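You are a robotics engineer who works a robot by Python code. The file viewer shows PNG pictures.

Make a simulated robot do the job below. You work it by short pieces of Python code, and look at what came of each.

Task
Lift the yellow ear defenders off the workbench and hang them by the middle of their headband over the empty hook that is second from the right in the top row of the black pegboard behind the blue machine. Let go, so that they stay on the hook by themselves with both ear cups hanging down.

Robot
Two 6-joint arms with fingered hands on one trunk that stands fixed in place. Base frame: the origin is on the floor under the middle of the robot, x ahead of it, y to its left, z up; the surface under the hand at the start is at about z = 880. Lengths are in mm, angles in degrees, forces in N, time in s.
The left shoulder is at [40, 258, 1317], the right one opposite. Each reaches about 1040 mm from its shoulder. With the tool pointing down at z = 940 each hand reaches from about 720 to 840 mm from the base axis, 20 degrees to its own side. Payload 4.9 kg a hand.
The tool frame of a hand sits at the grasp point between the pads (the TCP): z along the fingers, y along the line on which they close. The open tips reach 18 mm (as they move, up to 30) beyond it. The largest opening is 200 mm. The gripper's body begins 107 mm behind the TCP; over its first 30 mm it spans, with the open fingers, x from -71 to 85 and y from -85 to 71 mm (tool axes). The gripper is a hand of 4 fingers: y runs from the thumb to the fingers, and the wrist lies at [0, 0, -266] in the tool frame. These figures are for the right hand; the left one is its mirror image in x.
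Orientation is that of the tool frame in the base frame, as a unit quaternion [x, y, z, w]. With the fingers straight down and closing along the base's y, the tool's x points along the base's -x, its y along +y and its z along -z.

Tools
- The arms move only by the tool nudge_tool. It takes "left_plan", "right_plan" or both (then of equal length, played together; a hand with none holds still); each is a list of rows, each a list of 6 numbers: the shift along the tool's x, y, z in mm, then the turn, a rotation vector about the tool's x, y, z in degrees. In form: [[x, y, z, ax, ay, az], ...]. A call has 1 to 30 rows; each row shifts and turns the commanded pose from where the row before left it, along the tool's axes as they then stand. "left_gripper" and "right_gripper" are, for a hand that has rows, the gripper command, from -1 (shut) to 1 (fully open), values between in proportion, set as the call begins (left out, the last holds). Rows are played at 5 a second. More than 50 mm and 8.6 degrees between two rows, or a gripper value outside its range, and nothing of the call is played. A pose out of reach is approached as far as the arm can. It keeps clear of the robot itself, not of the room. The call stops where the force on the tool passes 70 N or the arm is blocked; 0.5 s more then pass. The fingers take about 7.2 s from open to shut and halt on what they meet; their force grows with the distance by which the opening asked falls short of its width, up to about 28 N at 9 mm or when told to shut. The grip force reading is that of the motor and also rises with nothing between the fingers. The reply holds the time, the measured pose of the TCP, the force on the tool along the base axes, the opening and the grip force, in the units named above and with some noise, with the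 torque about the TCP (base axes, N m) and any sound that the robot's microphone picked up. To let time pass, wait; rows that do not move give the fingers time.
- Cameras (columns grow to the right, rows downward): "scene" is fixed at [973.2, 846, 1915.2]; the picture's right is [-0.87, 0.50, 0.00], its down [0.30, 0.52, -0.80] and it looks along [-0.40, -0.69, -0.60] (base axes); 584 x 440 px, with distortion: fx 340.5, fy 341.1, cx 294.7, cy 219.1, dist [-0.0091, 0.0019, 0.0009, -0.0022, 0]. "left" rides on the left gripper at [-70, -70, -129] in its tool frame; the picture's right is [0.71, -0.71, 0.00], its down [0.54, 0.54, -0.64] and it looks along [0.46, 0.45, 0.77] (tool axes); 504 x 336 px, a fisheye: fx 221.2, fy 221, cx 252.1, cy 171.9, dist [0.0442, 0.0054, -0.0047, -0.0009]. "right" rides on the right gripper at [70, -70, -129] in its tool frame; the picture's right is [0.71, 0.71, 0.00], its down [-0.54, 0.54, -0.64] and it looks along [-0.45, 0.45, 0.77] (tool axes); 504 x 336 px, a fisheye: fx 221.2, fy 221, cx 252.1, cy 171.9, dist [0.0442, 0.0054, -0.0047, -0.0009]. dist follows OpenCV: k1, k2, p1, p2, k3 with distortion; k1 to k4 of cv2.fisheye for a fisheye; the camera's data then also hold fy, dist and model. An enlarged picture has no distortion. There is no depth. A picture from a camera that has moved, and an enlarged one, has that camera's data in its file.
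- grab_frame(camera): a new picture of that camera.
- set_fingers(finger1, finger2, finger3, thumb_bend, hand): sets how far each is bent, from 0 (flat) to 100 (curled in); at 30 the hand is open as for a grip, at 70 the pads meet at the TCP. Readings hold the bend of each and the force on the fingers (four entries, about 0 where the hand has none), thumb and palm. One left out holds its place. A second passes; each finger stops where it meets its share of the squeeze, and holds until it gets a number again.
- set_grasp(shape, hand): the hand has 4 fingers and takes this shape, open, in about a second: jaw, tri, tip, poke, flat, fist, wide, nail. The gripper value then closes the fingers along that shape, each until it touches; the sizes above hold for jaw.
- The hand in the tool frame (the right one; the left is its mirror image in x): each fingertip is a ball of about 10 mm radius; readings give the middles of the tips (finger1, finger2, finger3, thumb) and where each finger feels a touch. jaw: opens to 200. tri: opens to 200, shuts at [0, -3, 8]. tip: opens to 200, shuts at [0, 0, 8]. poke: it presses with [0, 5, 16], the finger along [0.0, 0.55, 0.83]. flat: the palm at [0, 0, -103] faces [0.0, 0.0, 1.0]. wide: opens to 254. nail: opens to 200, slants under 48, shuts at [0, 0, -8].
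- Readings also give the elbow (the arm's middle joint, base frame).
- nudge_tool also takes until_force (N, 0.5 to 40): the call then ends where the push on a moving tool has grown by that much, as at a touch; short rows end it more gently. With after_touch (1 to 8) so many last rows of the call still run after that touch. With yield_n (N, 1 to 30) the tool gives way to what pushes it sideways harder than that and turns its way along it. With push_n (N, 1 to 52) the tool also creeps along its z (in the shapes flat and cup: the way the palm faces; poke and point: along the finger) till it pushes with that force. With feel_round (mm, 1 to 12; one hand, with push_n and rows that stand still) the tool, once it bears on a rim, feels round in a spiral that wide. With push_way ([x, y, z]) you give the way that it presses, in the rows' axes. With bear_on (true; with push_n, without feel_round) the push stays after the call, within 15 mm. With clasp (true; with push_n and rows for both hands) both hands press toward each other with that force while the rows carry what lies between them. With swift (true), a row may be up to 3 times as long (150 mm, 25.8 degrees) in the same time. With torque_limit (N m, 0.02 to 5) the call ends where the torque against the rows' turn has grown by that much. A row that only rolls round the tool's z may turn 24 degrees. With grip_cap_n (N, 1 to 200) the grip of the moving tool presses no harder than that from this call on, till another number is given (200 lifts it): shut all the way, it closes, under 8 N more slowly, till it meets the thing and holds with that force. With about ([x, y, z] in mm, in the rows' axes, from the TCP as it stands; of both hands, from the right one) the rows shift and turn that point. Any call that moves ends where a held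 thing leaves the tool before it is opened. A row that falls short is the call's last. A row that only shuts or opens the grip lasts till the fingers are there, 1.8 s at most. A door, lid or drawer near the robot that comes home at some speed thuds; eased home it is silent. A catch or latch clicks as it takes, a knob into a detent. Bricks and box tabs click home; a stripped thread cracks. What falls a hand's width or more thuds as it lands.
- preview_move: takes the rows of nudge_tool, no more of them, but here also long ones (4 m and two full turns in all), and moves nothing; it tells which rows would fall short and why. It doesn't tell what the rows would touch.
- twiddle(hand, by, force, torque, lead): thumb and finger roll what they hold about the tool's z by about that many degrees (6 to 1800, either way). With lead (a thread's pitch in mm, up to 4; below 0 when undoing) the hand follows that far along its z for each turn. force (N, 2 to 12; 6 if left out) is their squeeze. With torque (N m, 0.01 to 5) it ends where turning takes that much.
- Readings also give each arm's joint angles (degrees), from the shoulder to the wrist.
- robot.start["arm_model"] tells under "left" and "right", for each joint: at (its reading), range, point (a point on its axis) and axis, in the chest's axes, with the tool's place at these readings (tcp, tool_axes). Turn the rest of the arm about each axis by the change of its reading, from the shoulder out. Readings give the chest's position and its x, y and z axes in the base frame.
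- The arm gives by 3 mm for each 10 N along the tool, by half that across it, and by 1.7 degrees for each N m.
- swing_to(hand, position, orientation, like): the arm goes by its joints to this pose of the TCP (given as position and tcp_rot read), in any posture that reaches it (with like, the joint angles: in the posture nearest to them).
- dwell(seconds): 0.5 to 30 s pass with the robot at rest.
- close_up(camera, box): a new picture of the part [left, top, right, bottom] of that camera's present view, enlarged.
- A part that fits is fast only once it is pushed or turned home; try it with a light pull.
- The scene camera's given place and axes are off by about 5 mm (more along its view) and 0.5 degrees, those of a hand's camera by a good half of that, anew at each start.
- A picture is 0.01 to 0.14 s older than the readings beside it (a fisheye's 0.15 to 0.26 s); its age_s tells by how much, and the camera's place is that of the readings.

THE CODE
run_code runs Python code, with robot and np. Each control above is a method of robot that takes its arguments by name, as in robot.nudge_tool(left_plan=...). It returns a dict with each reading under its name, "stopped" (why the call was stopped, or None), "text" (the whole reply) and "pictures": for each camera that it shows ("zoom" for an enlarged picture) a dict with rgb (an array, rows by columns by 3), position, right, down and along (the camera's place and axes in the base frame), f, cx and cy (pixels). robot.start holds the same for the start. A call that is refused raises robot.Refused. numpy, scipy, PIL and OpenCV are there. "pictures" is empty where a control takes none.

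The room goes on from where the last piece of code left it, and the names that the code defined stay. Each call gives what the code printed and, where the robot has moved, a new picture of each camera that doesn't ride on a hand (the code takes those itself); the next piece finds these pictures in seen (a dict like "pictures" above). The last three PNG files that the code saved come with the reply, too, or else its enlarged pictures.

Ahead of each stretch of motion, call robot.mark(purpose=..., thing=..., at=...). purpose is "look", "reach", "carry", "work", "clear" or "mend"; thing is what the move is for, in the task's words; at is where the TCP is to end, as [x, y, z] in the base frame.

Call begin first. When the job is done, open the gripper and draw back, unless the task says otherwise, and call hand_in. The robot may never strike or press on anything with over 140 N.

Request:
begin()

```text
The code runs in /workdir/runs/start0.
time_s: 0.0
left_position: [339.7, 566.7, 1558.1]
left_tcp_rot: [0.0, 1.0, 0.0, 0.001]
left_force: [0.4, -0.7, 0.0]
left_moment: [-0.04, -0.04, 0.05]
left_opening: 199.8
left_grasp_force: 0.1
left_shape: jaw
left_bend: [30.0, 30.0, 30.0, 30.0]
left_finger forces: [0.1, 0.1, 0.1, 0.0, 0.0, 0.0]
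left_fingertips: [[-110.4, 0.1, 7.6], [0.7, 109.7, 7.8], [110.0, 0.2, 7.3], [-0.8, -110.2, 7.8]]
left_joint angles: [12.0, 144.6, 0.0, 71.2, -109.9, 159.8, -172.5]
left_elbow: [9.1, 476.6, 1620.2]
right_position: [431.9, -661.8, 1404.9]
right_tcp_rot: [0.0, 1.0, 0.0, 0.0]
right_force: [-0.5, 0.1, 0.2]
right_moment: [0.02, 0.01, 0.01]
right_opening: 199.6
right_grasp_force: 0.1
right_shape: jaw
right_bend: [30.0, 30.0, 30.0, 30.0]
right_finger forces: [0.1, 0.0, 0.1, 0.0, 0.1, 0.0]
right_fingertips: [[108.5, 0.7, 8.8], [-0.6, 109.1, 8.2], [-108.8, 0.2, 8.8], [-1.0, -110.4, 8.7]]
right_joint angles: [1.0, 130.7, 0.0, 71.2, -97.9, 129.6, 28.7]
right_elbow: [68.1, -542.0, 1559.5]
chest position: [-0.3, -0.4, 1317.0]
chest axes: [[1.0, 0.0, 0.0], [0.0, 1.0, 0.0], [0.0, 0.0, 1.0]]
at 0 s; pictures: scene
```

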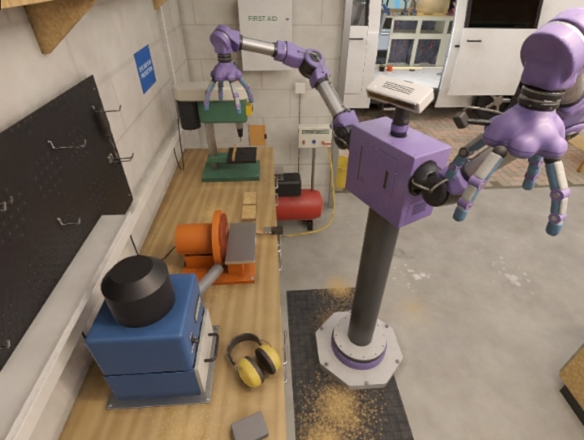

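```python
from PIL import Image
import cv2, json
print(robot.start.keys())
print(robot.start["arm_model"])
p=robot.start['pictures']['scene']
print({k:v for k,v in p.items() if k!='rgb'})
L=robot.grab_frame(camera='left'); R=robot.grab_frame(camera='right')
print(L['text'])
def save(p,n,s=2):
    im=Image.fromarray(p['rgb']); im=im.resize((im.width*s,im.height*s),Image.BICUBIC); im.save(n)
save(p,'scene.png'); save(L['pictures']['left'],'l.png'); save(R['pictures']['right'],'r.png')
```

```text
dict_keys(['stopped', 'text', 'time_s', 'left_position', 'left_tcp_rot', 'left_force', 'left_moment', 'left_opening', 'left_grasp_force', 'left_shape', 'left_bend', 'left_finger forces', 'left_fingertips', 'left_joint angles', 'left_elbow', 'right_position', 'right_tcp_rot', 'right_force', 'right_moment', 'right_opening', 'right_grasp_force', 'right_shape', 'right_bend', 'right_finger forces', 'right_fingertips', 'right_joint angles', 'right_elbow', 'chest position', 'chest axes', 'pictures', 'arm_model'])
{'left': {'at': [12.05, 144.61, 0.0, 71.21, -109.88, 159.79, -172.46], 'range': [[-66.0, 170.0], [-23.0, 147.0], [0.0, 0.0], [2.0, 144.0], [-164.0, 164.0], [-164.0, 164.0], [-172.0, 172.0]], 'point': [[40.0, 181.6, 0.0], [40.0, 258.1, 0.0], [21.0, 322.9, 89.3], [8.5, 474.2, 304.4], [103.8, 515.9, 384.7], [339.5, 566.4, 507.7], [339.5, 566.4, 452.7]], 'axis': [[0.0, -1.0, 0.0], [0.978, 0.0, 0.2087], [0.0, 0.0, 0.0], [0.1209, 0.8153, -0.5663], [-0.8711, -0.1865, -0.4544], [-0.859, 0.1131, 0.4994], [-0.0009, -0.0005, 1.0]], 'slides': [False, False, False, False, False, False, False], 'tcp': [339.7, 566.5, 242.0], 'tool_axes': [[-1.0, -0.0004, -0.0009], [-0.0004, 1.0, 0.0005], [0.0009, 0.0005, -1.0]]}, 'right': {'at': [1.03, 130.67, 0.0, 71.16, -97.87, 129.57, 28.7], 'range': [[-66.0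, 170.0], [-23.0, 147.0], [0.0, 0.0], [2.0, 144.0], [-164.0, 164.0], [-164.0, 164.0], [-172.0, 172.0]], 'point': [[40.0, -181.7, 0.0], [40.0, -258.1, 0.0], [38.7, -343.0, 72.9], [68.4, -541.2, 243.7], [177.4, -595.9, 292.7], [432.4, -662.2, 354.2], [432.4, -662.1, 299.2]], 'axis': [[0.0, -1.0, 0.0], [-0.9998, 0.0, -0.018], [0.0, 0.0, 0.0], [-0.0137, 0.6517, 0.7584], [0.9425, -0.245, 0.2275], [0.7595, 0.4159, -0.5001], [0.0001, 0.0, -1.0]], 'slides': [False, False, False, False, False, False, False], 'tcp': [432.4, -662.1, 88.5], 'tool_axes': [[-1.0, 0.0, 0.0], [0.0, 1.0, 0.0], [0.0001, 0.0, -1.0]]}}
{'position': array([ 973.2,  846. , 1915.2]), 'right': array([-0.8652,  0.5015,  0.    ]), 'down': array([ 0.3004,  0.5182, -0.8008]), 'along': array([-0.4016, -0.6928, -0.5989]), 'f': 340.5, 'cx': 294.7, 'cy': 219.1, 'fy': 341.1, 'dist': array([-0.0091,  0.0019,  0.0009, -0.0022,  0.    ]), 'model': 'radial', 'age_s': 0.111}
taken
at 0 s; pictures: scene.png, l.png, r.png
```

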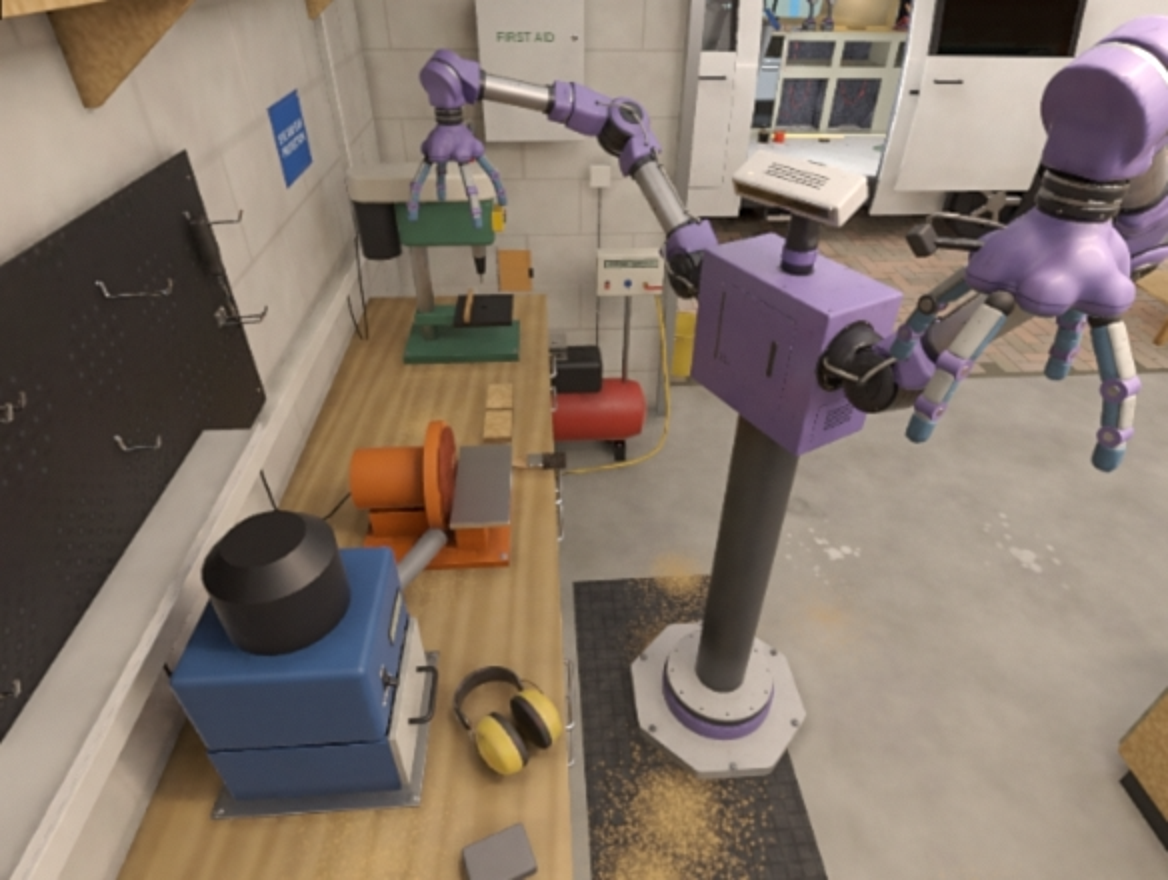

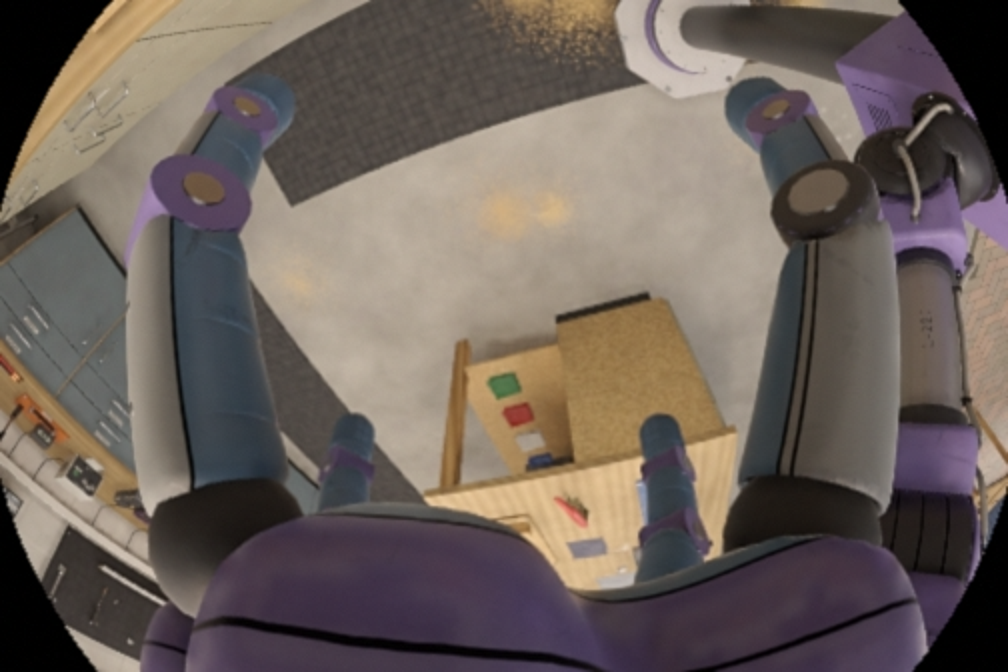

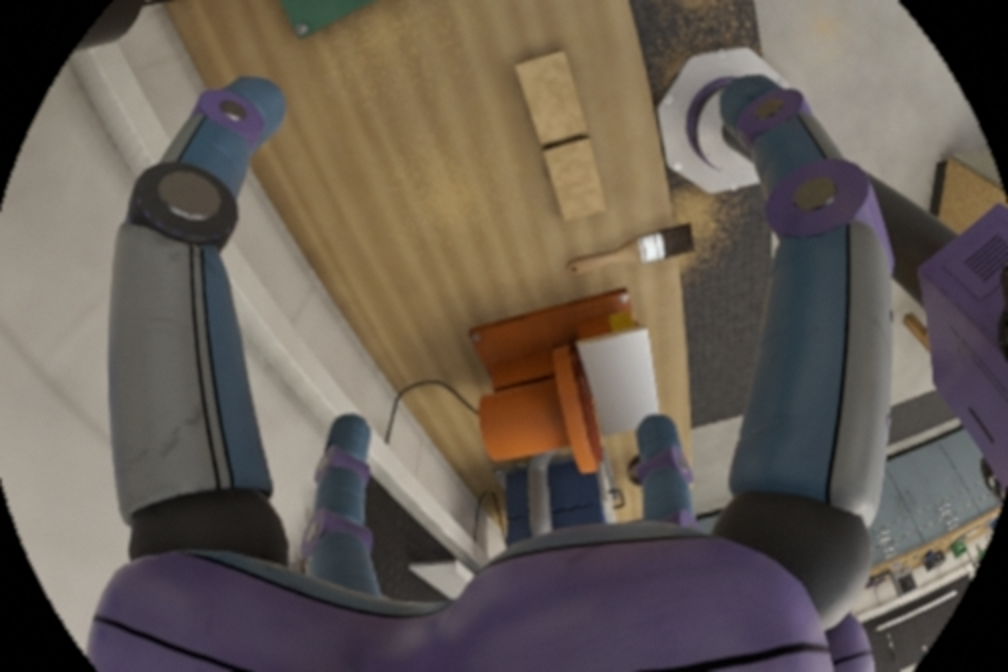

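```python
z1=robot.close_up(camera='scene',box=[0,60,160,260])['pictures']['zoom']
z2=robot.close_up(camera='scene',box=[205,320,305,400])['pictures']['zoom']
z3=robot.close_up(camera='scene',box=[0,160,140,400])['pictures']['zoom']
for z in (z1,z2,z3): print({k:v for k,v in z.items() if k!='rgb'}, z['rgb'].shape)
save(z1,'z1.png');save(z2,'z2.png');save(z3,'z3.png')
```

```text
{'position': array([ 973.2,  846. , 1915.2]), 'right': array([-0.8652,  0.5015,  0.    ]), 'down': array([ 0.3004,  0.5182, -0.8008]), 'along': array([-0.4016, -0.6928, -0.5989]), 'f': 751.9, 'cx': 652.2, 'cy': 352.8, 'age_s': 0.111} (443, 584, 3)
{'position': array([ 973.2,  846. , 1915.2]), 'right': array([-0.8652,  0.5015,  0.    ]), 'down': array([ 0.3004,  0.5182, -0.8008]), 'along': array([-0.4016, -0.6928, -0.5989]), 'f': 1880.5, 'cx': 510.2, 'cy': -555.9, 'age_s': 0.111} (443, 584, 3)
{'position': array([ 973.2,  846. , 1915.2]), 'right': array([-0.8652,  0.5015,  0.    ]), 'down': array([ 0.3004,  0.5182, -0.8008]), 'along': array([-0.4016, -0.6928, -0.5989]), 'f': 627.9, 'cx': 544.6, 'cy': 109.5, 'age_s': 0.111} (443, 584, 3)
at 0 s; pictures: z1.png, z2.png, z3.png
```

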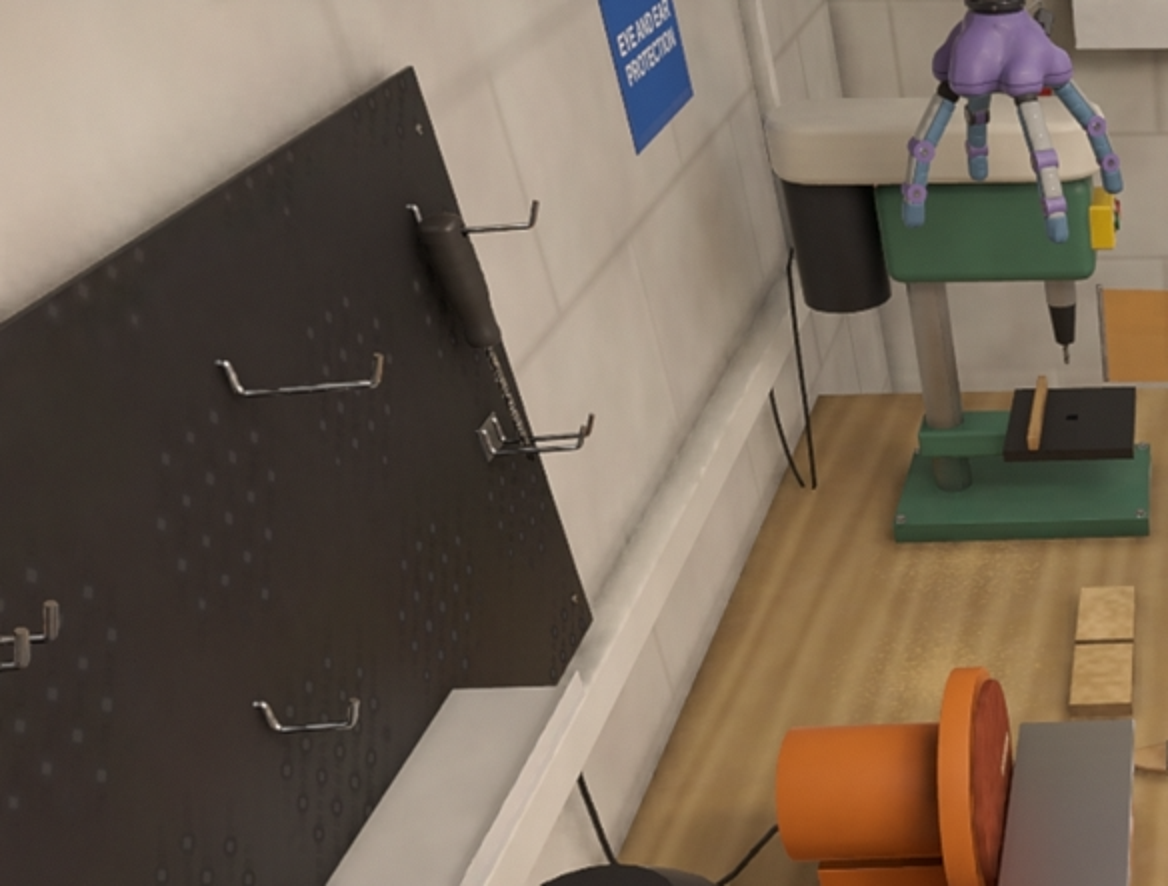

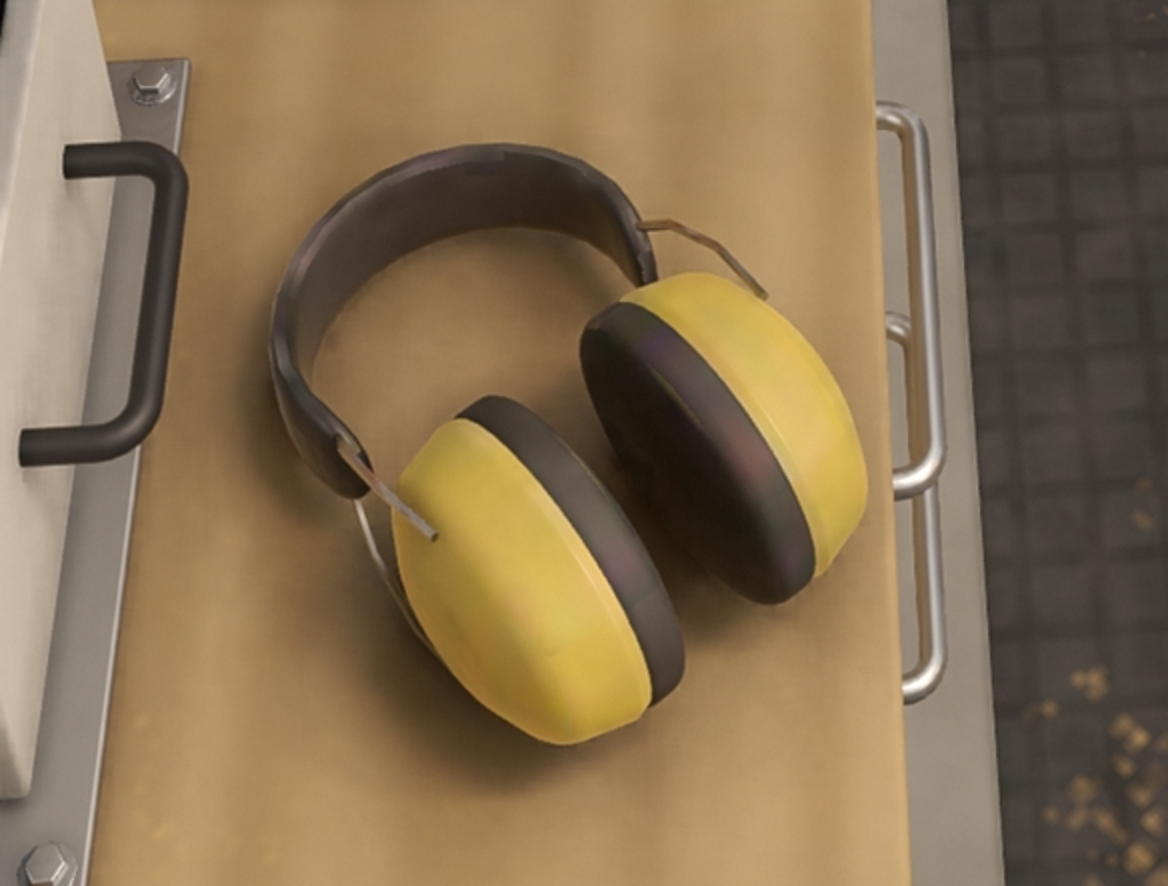

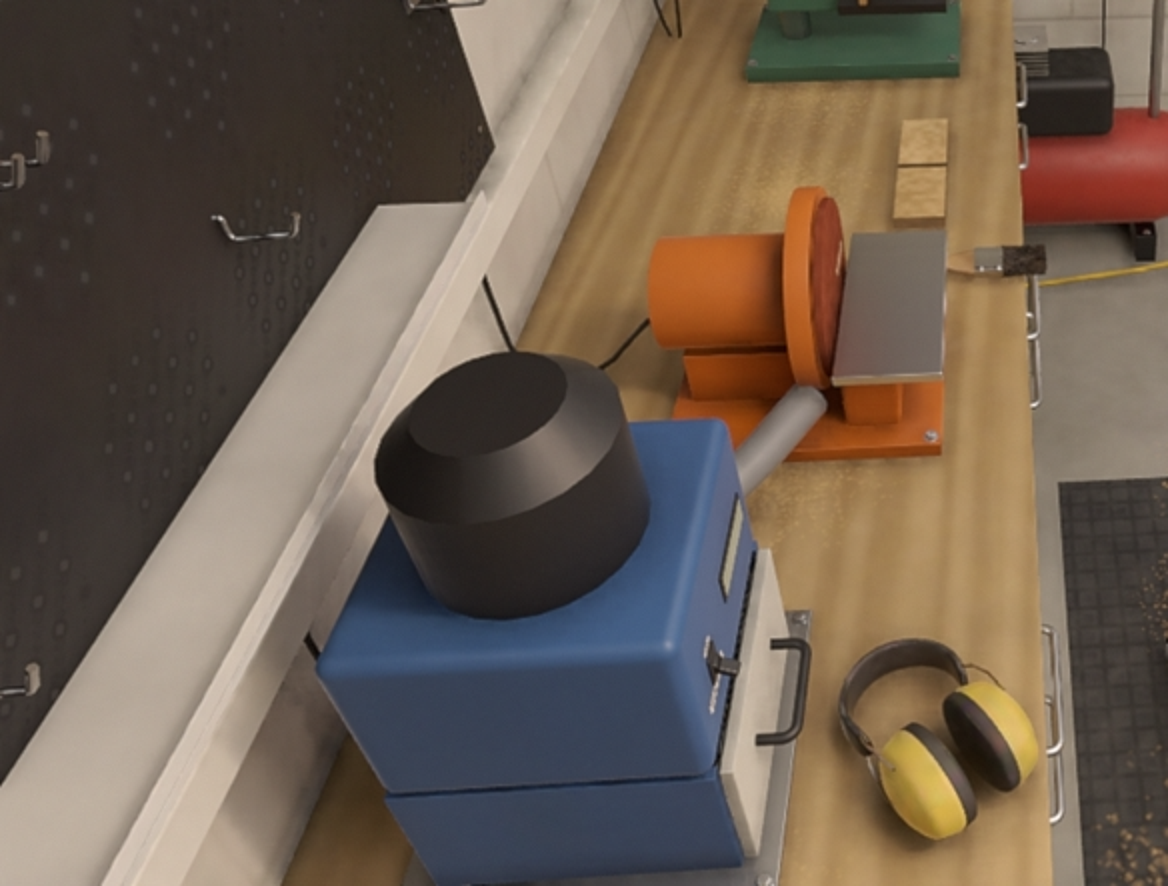

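```python
from scipy.spatial.transform import Rotation as Rot
np.set_printoptions(precision=1,suppress=True,linewidth=160)
def ray(p,u,v):
    K=np.array([[p['f'],0,p['cx']],[0,p.get('fy',p['f']),p['cy']],[0,0,1.]])
    pt=np.array([[[u,v]]],float)
    if p.get('model')=='radial': x,y=cv2.undistortPoints(pt,K,np.array(p['dist'],float))[0,0]
    elif p.get('model') is not None: x,y=cv2.fisheye.undistortPoints(pt,K,np.array(p['dist'],float))[0,0]
    else: x,y=(u-p['cx'])/p['f'],(v-p['cy'])/p['f']
    d=x*np.array(p['right'])+y*np.array(p['down'])+np.array(p['along'])
    return np.array(p['position'],float),d/np.linalg.norm(d)
def proj(p,P):
    P=np.atleast_2d(np.array(P,float))-p['position']
    C=np.stack([P@p['right'],P@p['down'],P@p['along']],1)
    K=np.array([[p['f'],0,p['cx']],[0,p.get('fy',p['f']),p['cy']],[0,0,1.]])
    if p.get('model')=='radial': return cv2.projectPoints(C,np.zeros(3),np.zeros(3),K,np.array(p['dist'],float))[0][:,0]
    if p.get('model') is not None:
        r=np.hypot(C[:,0],C[:,1]); th=np.arctan2(r,C[:,2]); k=p['dist']
        td=th*(1+k[0]*th**2+k[1]*th**4+k[2]*th**6+k[3]*th**8)
        return np.stack([K[0,0]*td*C[:,0]/r+K[0,2],K[1,1]*td*C[:,1]/r+K[1,2]],1)
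    return C[:,:2]/C[:,2:]*p['f']+[p['cx'],p['cy']]
def atz(p,u,v,z):
    o,d=ray(p,u,v); return o+d*(z-o[2])/d[2]
def onplane(p,u,v,n,c):
    o,d=ray(p,u,v); return o+d*(c-o@n)/(d@n)
S=robot.start['pictures']['scene']
h=lambda a:(a+0.5)/2-0.5
for n,(u,v) in dict(front1=(546,295),front2=(573,878),front3=(560,580),back1=(369,298),back2=(120,878),back3=(290,490)).items():
    print(n,atz(S,h(u),h(v),880))
for n,(u,v) in dict(f1=(872,0),f2=(910,880)).items(): print(n,atz(z2,h(u),h(v),880))
for n,(u,v) in dict(f1=(1012,0),f2=(1052,880),b1=(655,10),b2=(520,345),b3=(270,880)).items(): print(n,atz(z3,h(u),h(v),880))
z4=robot.close_up(camera='scene',box=[25,115,120,185])['pictures']['zoom']
z5=robot.close_up(camera='scene',box=[60,70,155,180])['pictures']['zoom']
z6=robot.close_up(camera='right',box=[150,200,350,320])['pictures']['zoom']
save(z4,'z1.png');save(z5,'z2.png');save(z6,'z3.png')
```

```text
front1 [  -11.7 -1162.2   880. ]
front2 [799.5 502.1 880. ]
front3 [565.   23.7 880. ]
back1 [  535.9 -1451.5   880. ]
back2 [1334.1  191.9  880. ]
back3 [ 975.5 -527.8  880. ]
f1 [628.  152.7 880. ]
f2 [753.6 407.6 880. ]
f1 [  69.6 -991.   880. ]
f2 [752.3 404.2 880. ]
b1 [  634.5 -1273.9   880. ]
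b2 [1005.1 -478.3  880. ]
b3 [1299.1   87.3  880. ]
at 0 s; pictures: z1.png, z2.png, z3.png
```

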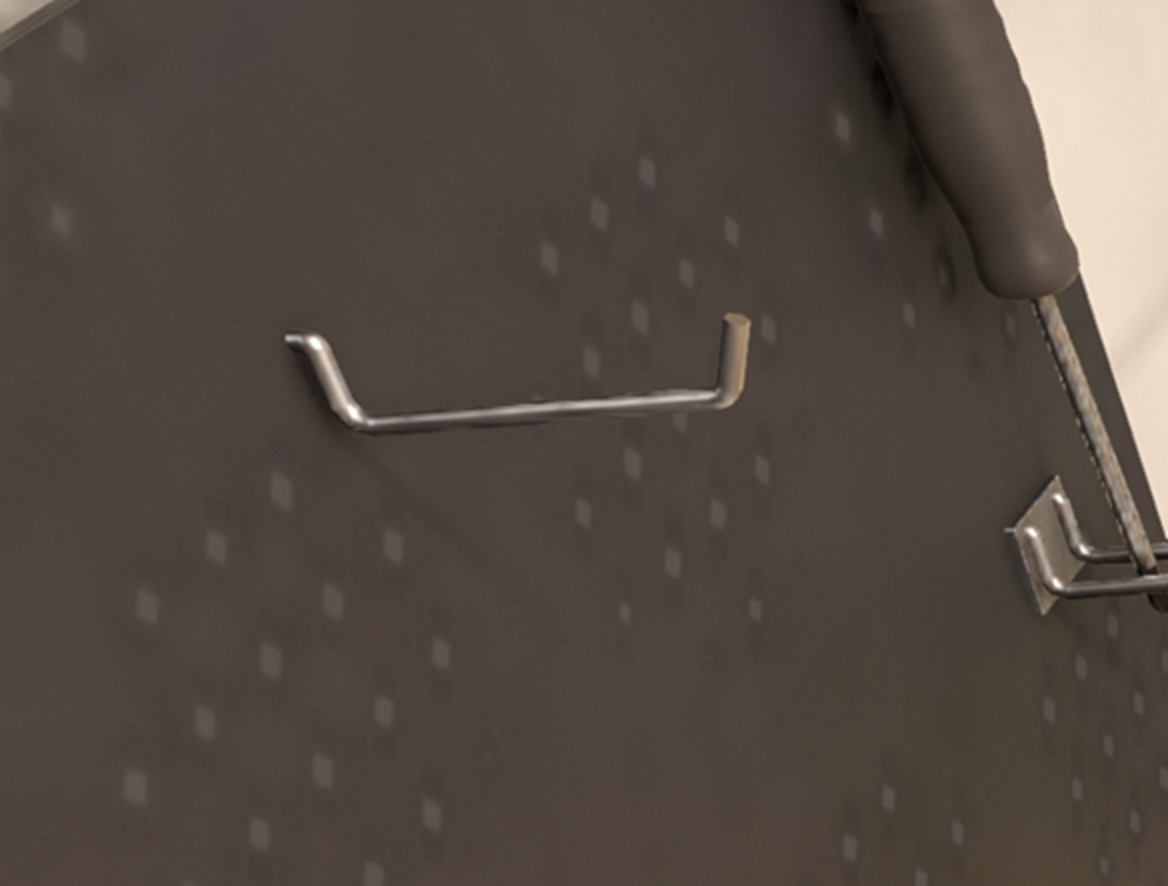

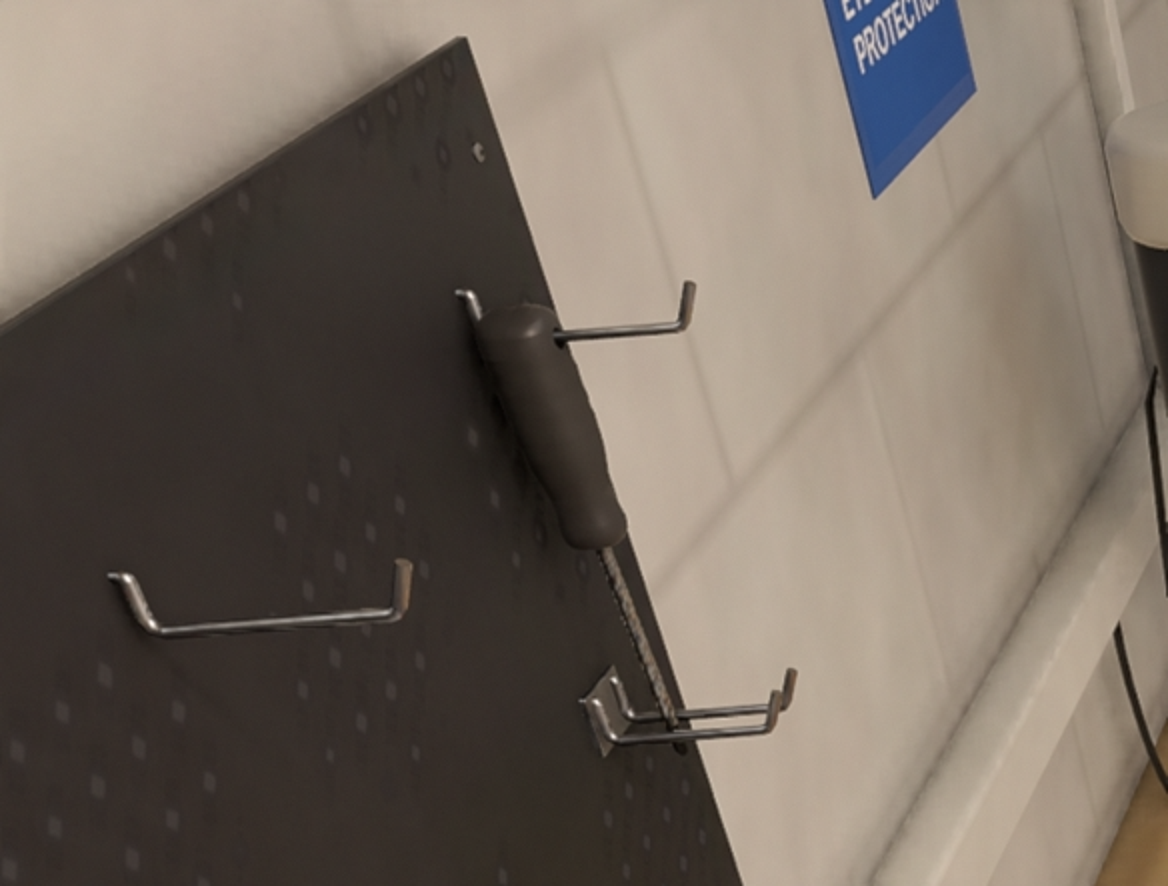

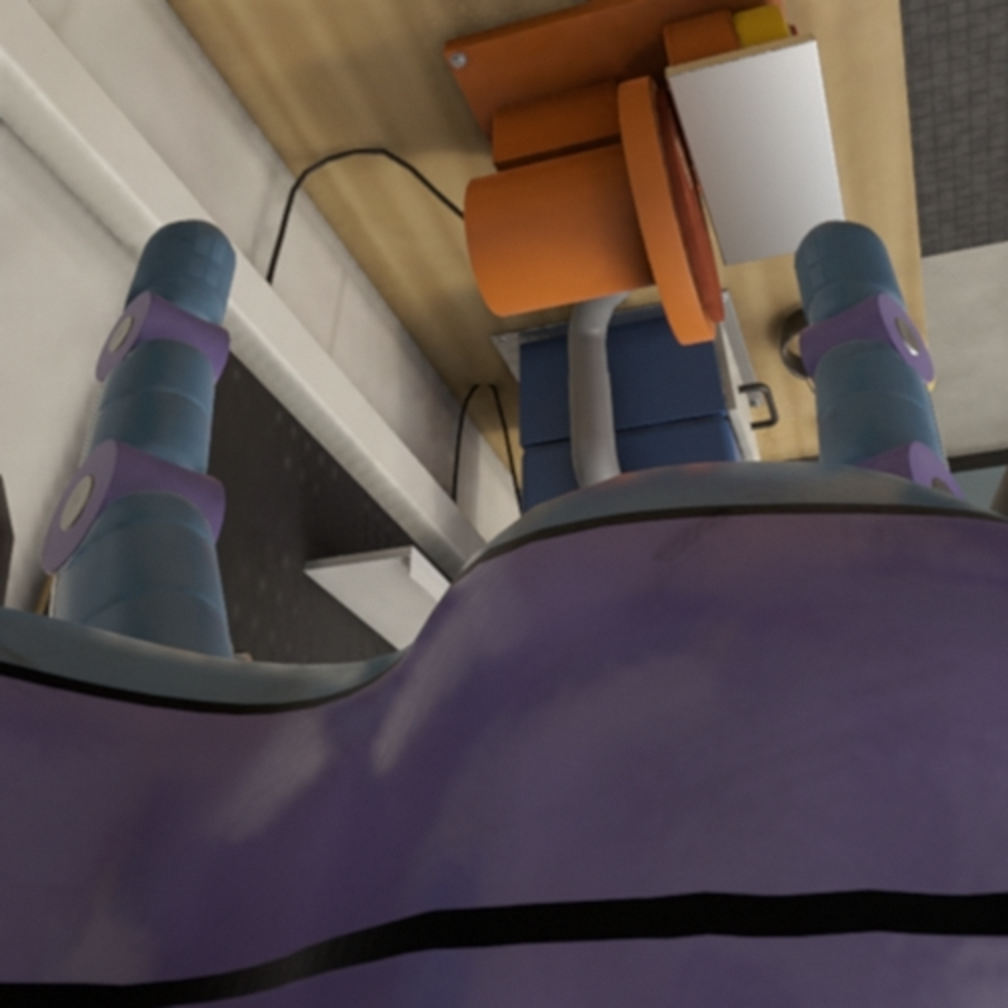

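```python
def tri(*rs):
    A=np.zeros((3,3));b=np.zeros(3)
    for o,d in rs:
        M=np.eye(3)-np.outer(d,d);A+=M;b+=M@o
    P=np.linalg.solve(A,b)
    return P,[round(float(np.linalg.norm(np.cross(P-o,d))),1) for o,d in rs]
a=np.radians(26.0)
N=np.array([np.cos(a),-np.sin(a),0]); T=np.array([np.sin(a),np.cos(a),0]); Z=np.array([0,0,1.])
W=np.stack([N,T,Z])  # base -> wall coords
P,e=tri(ray(z1,h(452),h(689)),ray(z6,h(306),h(563)));print(P,W@P,e)
P,e=tri(ray(z1,h(579),h(672)),ray(z6,h(408),h(572)));print(P,W@P,e)
# sander table corners
P,e=tri(ray(z3,h(946),h(233)),ray(z6,h(815),h(42)));print(P,W@P,e)
P,e=tri(ray(z3,h(833),h(378)),ray(z6,h(724),h(265)));print(P,W@P,e)
Rp=R['pictures']['right']
P,e=tri(ray(z1,h(901),h(519)),ray(Rp,h(302),h(29)));print('drill bolt',P,W@P,e)
P,e=tri(ray(z1,h(1134),h(587)),ray(Rp,h(564),h(52)));print('block',P,W@P,e)
for c in (1085,1095,1105):
    print(c)
    for n,(u,v) in dict(root=(288,339)).items():
        P=onplane(z4,h(u),h(v),N,c);print(n,P,W@P)
    t=(W@P)[1]
    for n,(u,v) in dict(b1=(315,342),b2=(358,424),b3=(730,397),tip=(737,318)).items():
        P=onplane(z4,h(u),h(v),T,t);print(n,P,W@P)
    for n,(u,v) in dict(corner=(411,67),cornerb=(592,620),top=(0,325),h1=(408,207),h2=(217,363),dbl=(485,428),low=(254,704)).items():
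        P=onplane(z1,h(u),h(v),N,c);print(n,W@P)
    pts=[(281,491),(216,546),(147,606),(393,546),(333,601),(270,660),(204,722),(135,788),(441,653),(384,711),(322,771),(259,834),(431,814)]
    print(np.array([W@onplane(z4,h(u),h(v),N,c) for u,v in pts])[:,1:].T)
```

```text
[1067.2 -290.4 1224.5] [1086.5  206.8 1224.5] [9.4, 9.4]
[ 980.3 -246.3 1240. ] [ 989.   208.4 1240. ] [5.7, 5.7]
[ 511.  -277.9  996.1] [581.1 -25.7 996.1] [9.6, 9.6]
[ 721.  -106.9  997.1] [694.9 220.  997.1] [8.2, 8.2]
drill bolt [ 548.6 -945.9  906.2] [ 907.8 -609.6  906.2] [10.2, 10.2]
block [ 339.6 -659.2  894.6] [ 594.2 -443.6  894.6] [10.3, 10.3]
1085
root [1111.6 -196.  1546.1] [1085.   311.1 1546.1]
b1 [1106.9 -193.7 1545.3] [1079.8  311.1 1545.3]
b2 [1105.9 -193.2 1526.4] [1078.7  311.1 1526.4]
b3 [1034.9 -158.6 1530.1] [ 999.7  311.1 1530.1]
tip [1027.8 -155.1 1548. ] [ 991.8  311.1 1548. ]
corner [1085.   -42.9 1624.8]
cornerb [1085.   -32.3 1137.3]
top [1085.   449.4 1626.6]
h1 [1085.    32.7 1545.4]
h2 [1085.   310.9 1545.7]
dbl [1085.    35.8 1367.9]
low [1085.   415.3 1372.2]
[[ 334.6  360.8  387.5  308.2  334.6  361.3  387.9  414.5  308.6  335.   361.9  388.3  335.6]
 [1522.2 1522.5 1522.5 1496.2 1496.3 1496.3 1496.2 1496.  1469.9 1469.7 1470.  1470.  1444.1]]
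1095
root [1114.  -213.9 1539.8] [1095.   296.1 1539.8]
b1 [1109.2 -211.6 1538.9] [1089.7  296.1 1538.9]
b2 [1108.2 -211.1 1519.7] [1088.6  296.1 1519.7]
b3 [1036.  -175.9 1523.4] [1008.2  296.1 1523.4]
tip [1028.8 -172.4 1541.6] [1000.2  296.1 1541.6]
corner [1095.   -64.1 1619.8]
cornerb [1095.   -53.2 1123.9]
top [1095.   436.7 1621.7]
h1 [1095.    12.9 1539. ]
h2 [1095.   295.9 1539.3]
dbl [1095.    16.  1358.5]
low [1095.   402.  1362.8]
[[ 319.9  346.5  373.7  293.1  320.   347.   374.1  401.2  293.5  320.3  347.7  374.5  320.9]
 [1515.4 1515.7 1515.7 1488.9 1489.1 1489.1 1489.  1488.8 1462.3 1462.1 1462.4 1462.3 1436. ]]
1105
root [1116.3 -231.8 1533.4] [1105.   281.  1533.4]
b1 [1111.5 -229.5 1532.6] [1099.6  281.  1532.6]
b2 [1110.5 -229.  1513. ] [1098.5  281.  1513. ]
b3 [1037.  -193.2 1516.8] [1016.8  281.  1516.8]
tip [1029.7 -189.6 1535.3] [1008.6  281.  1535.3]
corner [1105.   -85.2 1614.8]
cornerb [1105.   -74.2 1110.5]
top [1105.   424.  1616.7]
h1 [1105.    -7.  1532.6]
h2 [1105.   280.8 1533. ]
dbl [1105.    -3.8 1349. ]
low [1105.   388.7 1353.5]
[[ 305.2  332.3  359.9  278.   305.3  332.8  360.4  387.9  278.4  305.7  333.5  360.8  306.3]
 [1508.6 1508.9 1509.  1481.7 1481.9 1481.9 1481.8 1481.6 1454.6 1454.4 1454.7 1454.6 1427.9]]
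at 0 s; pictures: none, as the robot has not moved
```

```python
def pose(r,hand): return np.array(r[hand+'_position'],float),Rot.from_quat(r[hand+'_tcp_rot']).as_matrix()
def tips(r,hand):
    p,Rm=pose(r,hand); return p+np.array(r[hand+'_fingertips'])@Rm.T
def draw(p,pts,n,s=2,rad=None,lines=None,col=(255,0,0),gamma=1.0):
    im=np.array(Image.fromarray(p['rgb']).resize((p['rgb'].shape[1]*s,p['rgb'].shape[0]*s),Image.BICUBIC))
    if gamma!=1: im=(255*(im/255.)**gamma).astype(np.uint8)
    if pts is not None and len(pts):
        for P,q in zip(pts,proj(p,pts)):
            q=(q+0.5)*s-0.5
            if np.abs(q).max()>1e4: continue
            r=1 if rad is None else int(round(rad*p['f']*s/((P-p['position'])@p['along'])))
            cv2.circle(im,(int(round(q[0])),int(round(q[1]))),abs(r),col,1,cv2.LINE_AA)
    for l in (lines or []):
        q=((proj(p,l)+0.5)*s-0.5)
        cv2.polylines(im,[np.round(q).astype(np.int32)],False,(0,255,0),1,cv2.LINE_AA)
    Image.fromarray(im).save(n)
c1=robot.close_up(camera='scene',box=[182,50,279,123])['pictures']['zoom']
c2=robot.close_up(camera='scene',box=[435,125,584,245])['pictures']['zoom']
c3=robot.close_up(camera='scene',box=[300,300,420,392])['pictures']['zoom']
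draw(c1,tips(robot.start,'right'),'z1.png',rad=10)
draw(c2,tips(robot.start,'left'),'z2.png',rad=10)
draw(c3,np.array([[0,0,0.]]),'z3.png',rad=10)
print(proj(c1,tips(robot.start,'right'))*2+.5,proj(c2,tips(robot.start,'left'))*2+.5)
```

```text
[[865.2 618.5]
 [716.6 747.4]
 [333.3 711.9]
 [501.4 585.4]] [[259.7 656.9]
 [962.5 755. ]
 [772.4 430.3]
 [188.7 362.3]]
at 0 s; pictures: z1.png, z2.png, z3.png
```

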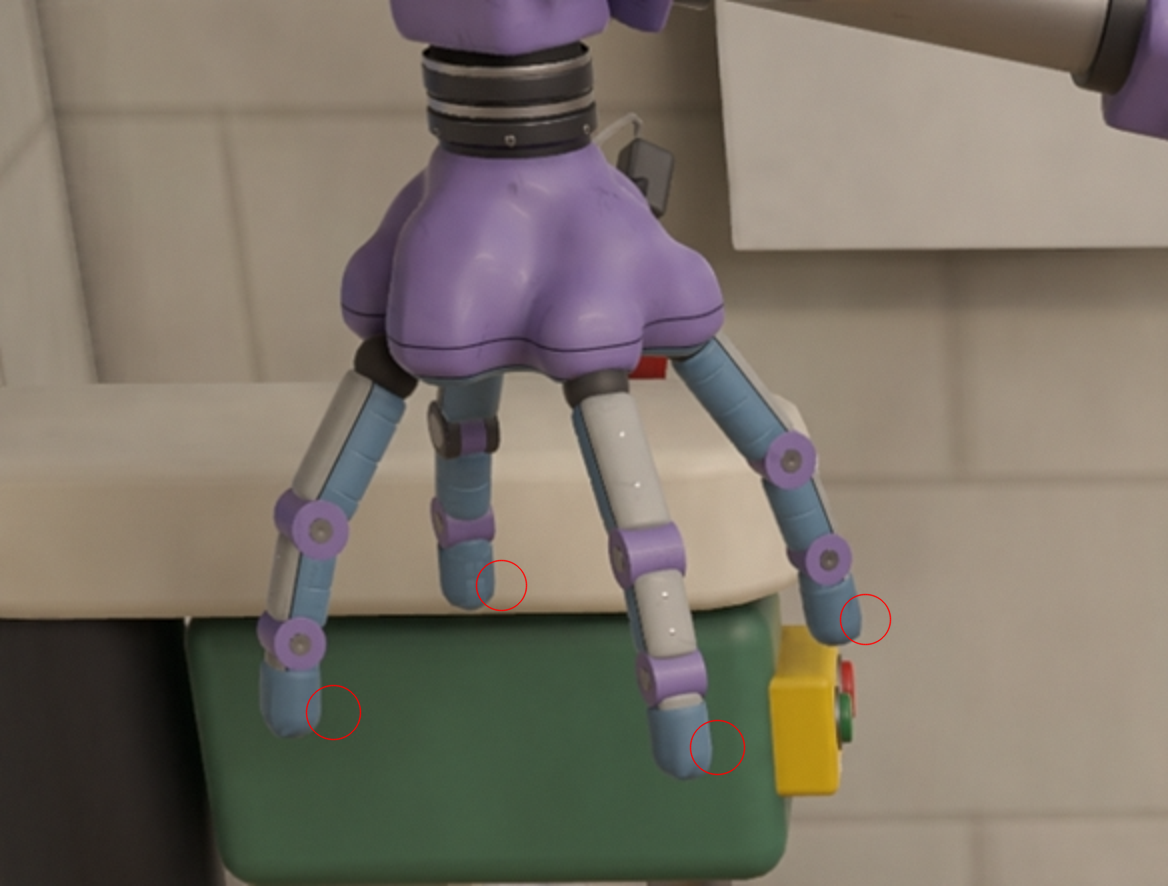

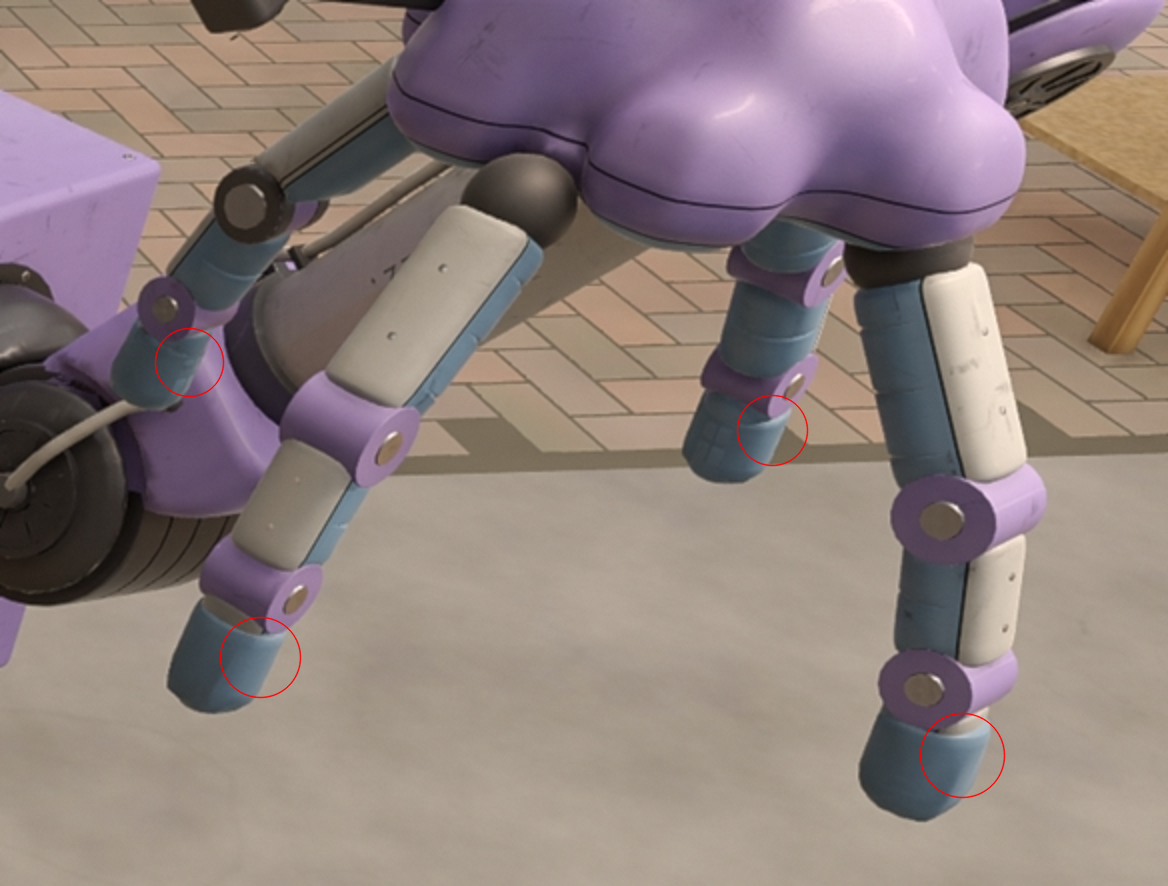

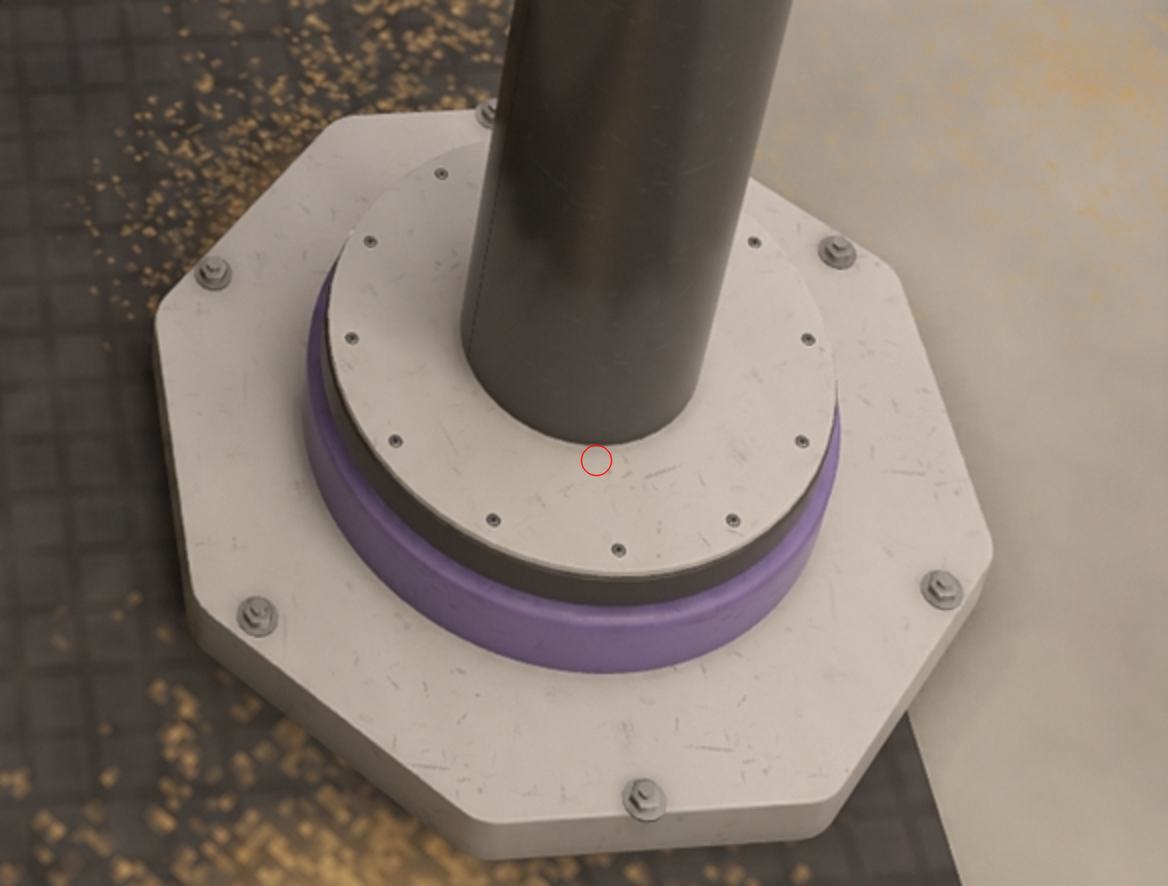

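```python
from scipy.optimize import least_squares
def corr(p,x):
    q=dict(p); Rm=Rot.from_rotvec(np.radians(x[3:6])).as_matrix()
    q['position']=np.array(p['position'])+x[:3]
    for k in ('right','down','along'): q[k]=Rm@np.array(p[k])
    return q
obsS=[(c1,tips(robot.start,'right'),np.array([(833,617),(683,750),(291,708),(467,582)]),3.),
      (c2,tips(robot.start,'left'),np.array([(212,670),(909,772),(721,445),(149,372)]),5.)]
bolts=np.array([(213,271),(257,616),(644,799),(941,589),(837,251),(491,112)])
scr=np.array([(441,174),(370,241),(352,338),(395,440),(493,520),(618,549),(733,520),(802,441),(808,339),(754,242)])
def resS(x):
    r=[x[:3]/6,x[3:6]/0.5]
    for p,P,uv,s in obsS: r.append(((proj(corr(p,x),P)*2+.5-uv)/s).ravel())
    for uv,(rr,hh,ph,st) in ((bolts,(x[6],x[7],x[8],60)),(scr,x[9:13])):
        an=np.radians(ph+st*np.arange(len(uv))); P=np.stack([rr*np.cos(an),rr*np.sin(an),hh+0*an],1)
        r.append(((proj(corr(c3,x),P)*2+.5-uv)/2).ravel())
    return np.concatenate(r)
sol=least_squares(resS,np.r_[np.zeros(6),270,50,-60,160,120,-90,28]);xs=sol.x
print(np.round(xs,2).tolist(),sol.fun)
print(np.sqrt(np.diag(np.linalg.inv(sol.jac.T@sol.jac))).round(2).tolist())
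CS=lambda p:corr(p,xs)
for n,(u,v) in dict(f1=(872,0),f2=(910,880)).items(): print(n,W@atz(CS(z2),h(u),h(v),880))
for n,(u,v) in dict(f1=(1012,0),f2=(1052,880),b1=(655,10),b2=(520,345),b3=(270,880)).items(): print(n,W@atz(CS(z3),h(u),h(v),880))
pairs=[(z1,452,689,z6,306,563),(z1,579,672,z6,408,572),(z3,946,233,z6,815,42),(z3,833,378,z6,724,265),(z1,901,519,Rp,302,29),(z1,1134,587,Rp,564,52)]
for a_,u,v,b_,u2,v2 in pairs:
    P,e=tri(ray(CS(a_),h(u),h(v)),ray(b_,h(u2),h(v2)));print(W@P,e)
d1=robot.close_up(camera='right',box=[185,255,255,325])['pictures']['zoom']
d2=robot.close_up(camera='scene',box=[70,180,167,253])['pictures']['zoom']
d3=robot.close_up(camera='right',box=[275,205,345,275])['pictures']['zoom']
save(d1,'z1.png');save(d2,'z2.png');save(d3,'z3.png')
```

```text
[-3.17, 3.01, 1.49, 0.27, 0.52, -0.15, 245.45, 45.2, -57.52, 143.35, 137.39, -89.94, 30.0] [-0.5  0.5  0.2  0.5  1.  -0.3 -0.9  0.7 -1.  -1.1  1.7 -0.1 -0.2  0.2  0.4 -0.2 -0.6 -0.2  0.7  0.4  0.   0.6 -0.4  0.7 -0.1 -0.2  0.2 -0.2  0.6 -0.2  0.1
 -0.2  1.1  0.5 -0.1 -0.2 -0.1  0.1 -0.3 -0.  -0.   0.3 -0.1 -0.2  0.   0.2 -0.3 -0.1 -0.3  0.  -0.2 -0.2  0.  -0.1]
[2.54, 0.99, 2.68, 0.06, 0.09, 0.11, 0.95, 6.73, 0.17, 0.61, 6.07, 0.42, 0.08]
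f1 [480.7 413.1 880. ]
f2 [482.6 697.5 880. ]
f1 [ 476.9 -861.1  880. ]
f2 [482.9 694.  880. ]
b1 [1105.6 -856.6  880. ]
b2 [1092.4   16.2  880. ]
b3 [1110.2  650.5  880. ]
[1079.2  202.6 1222. ] [3.0, 3.0]
[ 982.   204.1 1237.8] [0.6, 0.6]
[572.7 -25.2 994.9] [1.4, 1.4]
[687.  219.6 995.9] [0.3, 0.3]
[ 897.4 -609.   906.7] [0.8, 0.8]
[ 584.7 -444.4  892. ] [1.0, 1.0]
at 0 s; pictures: z1.png, z2.png, z3.png
```

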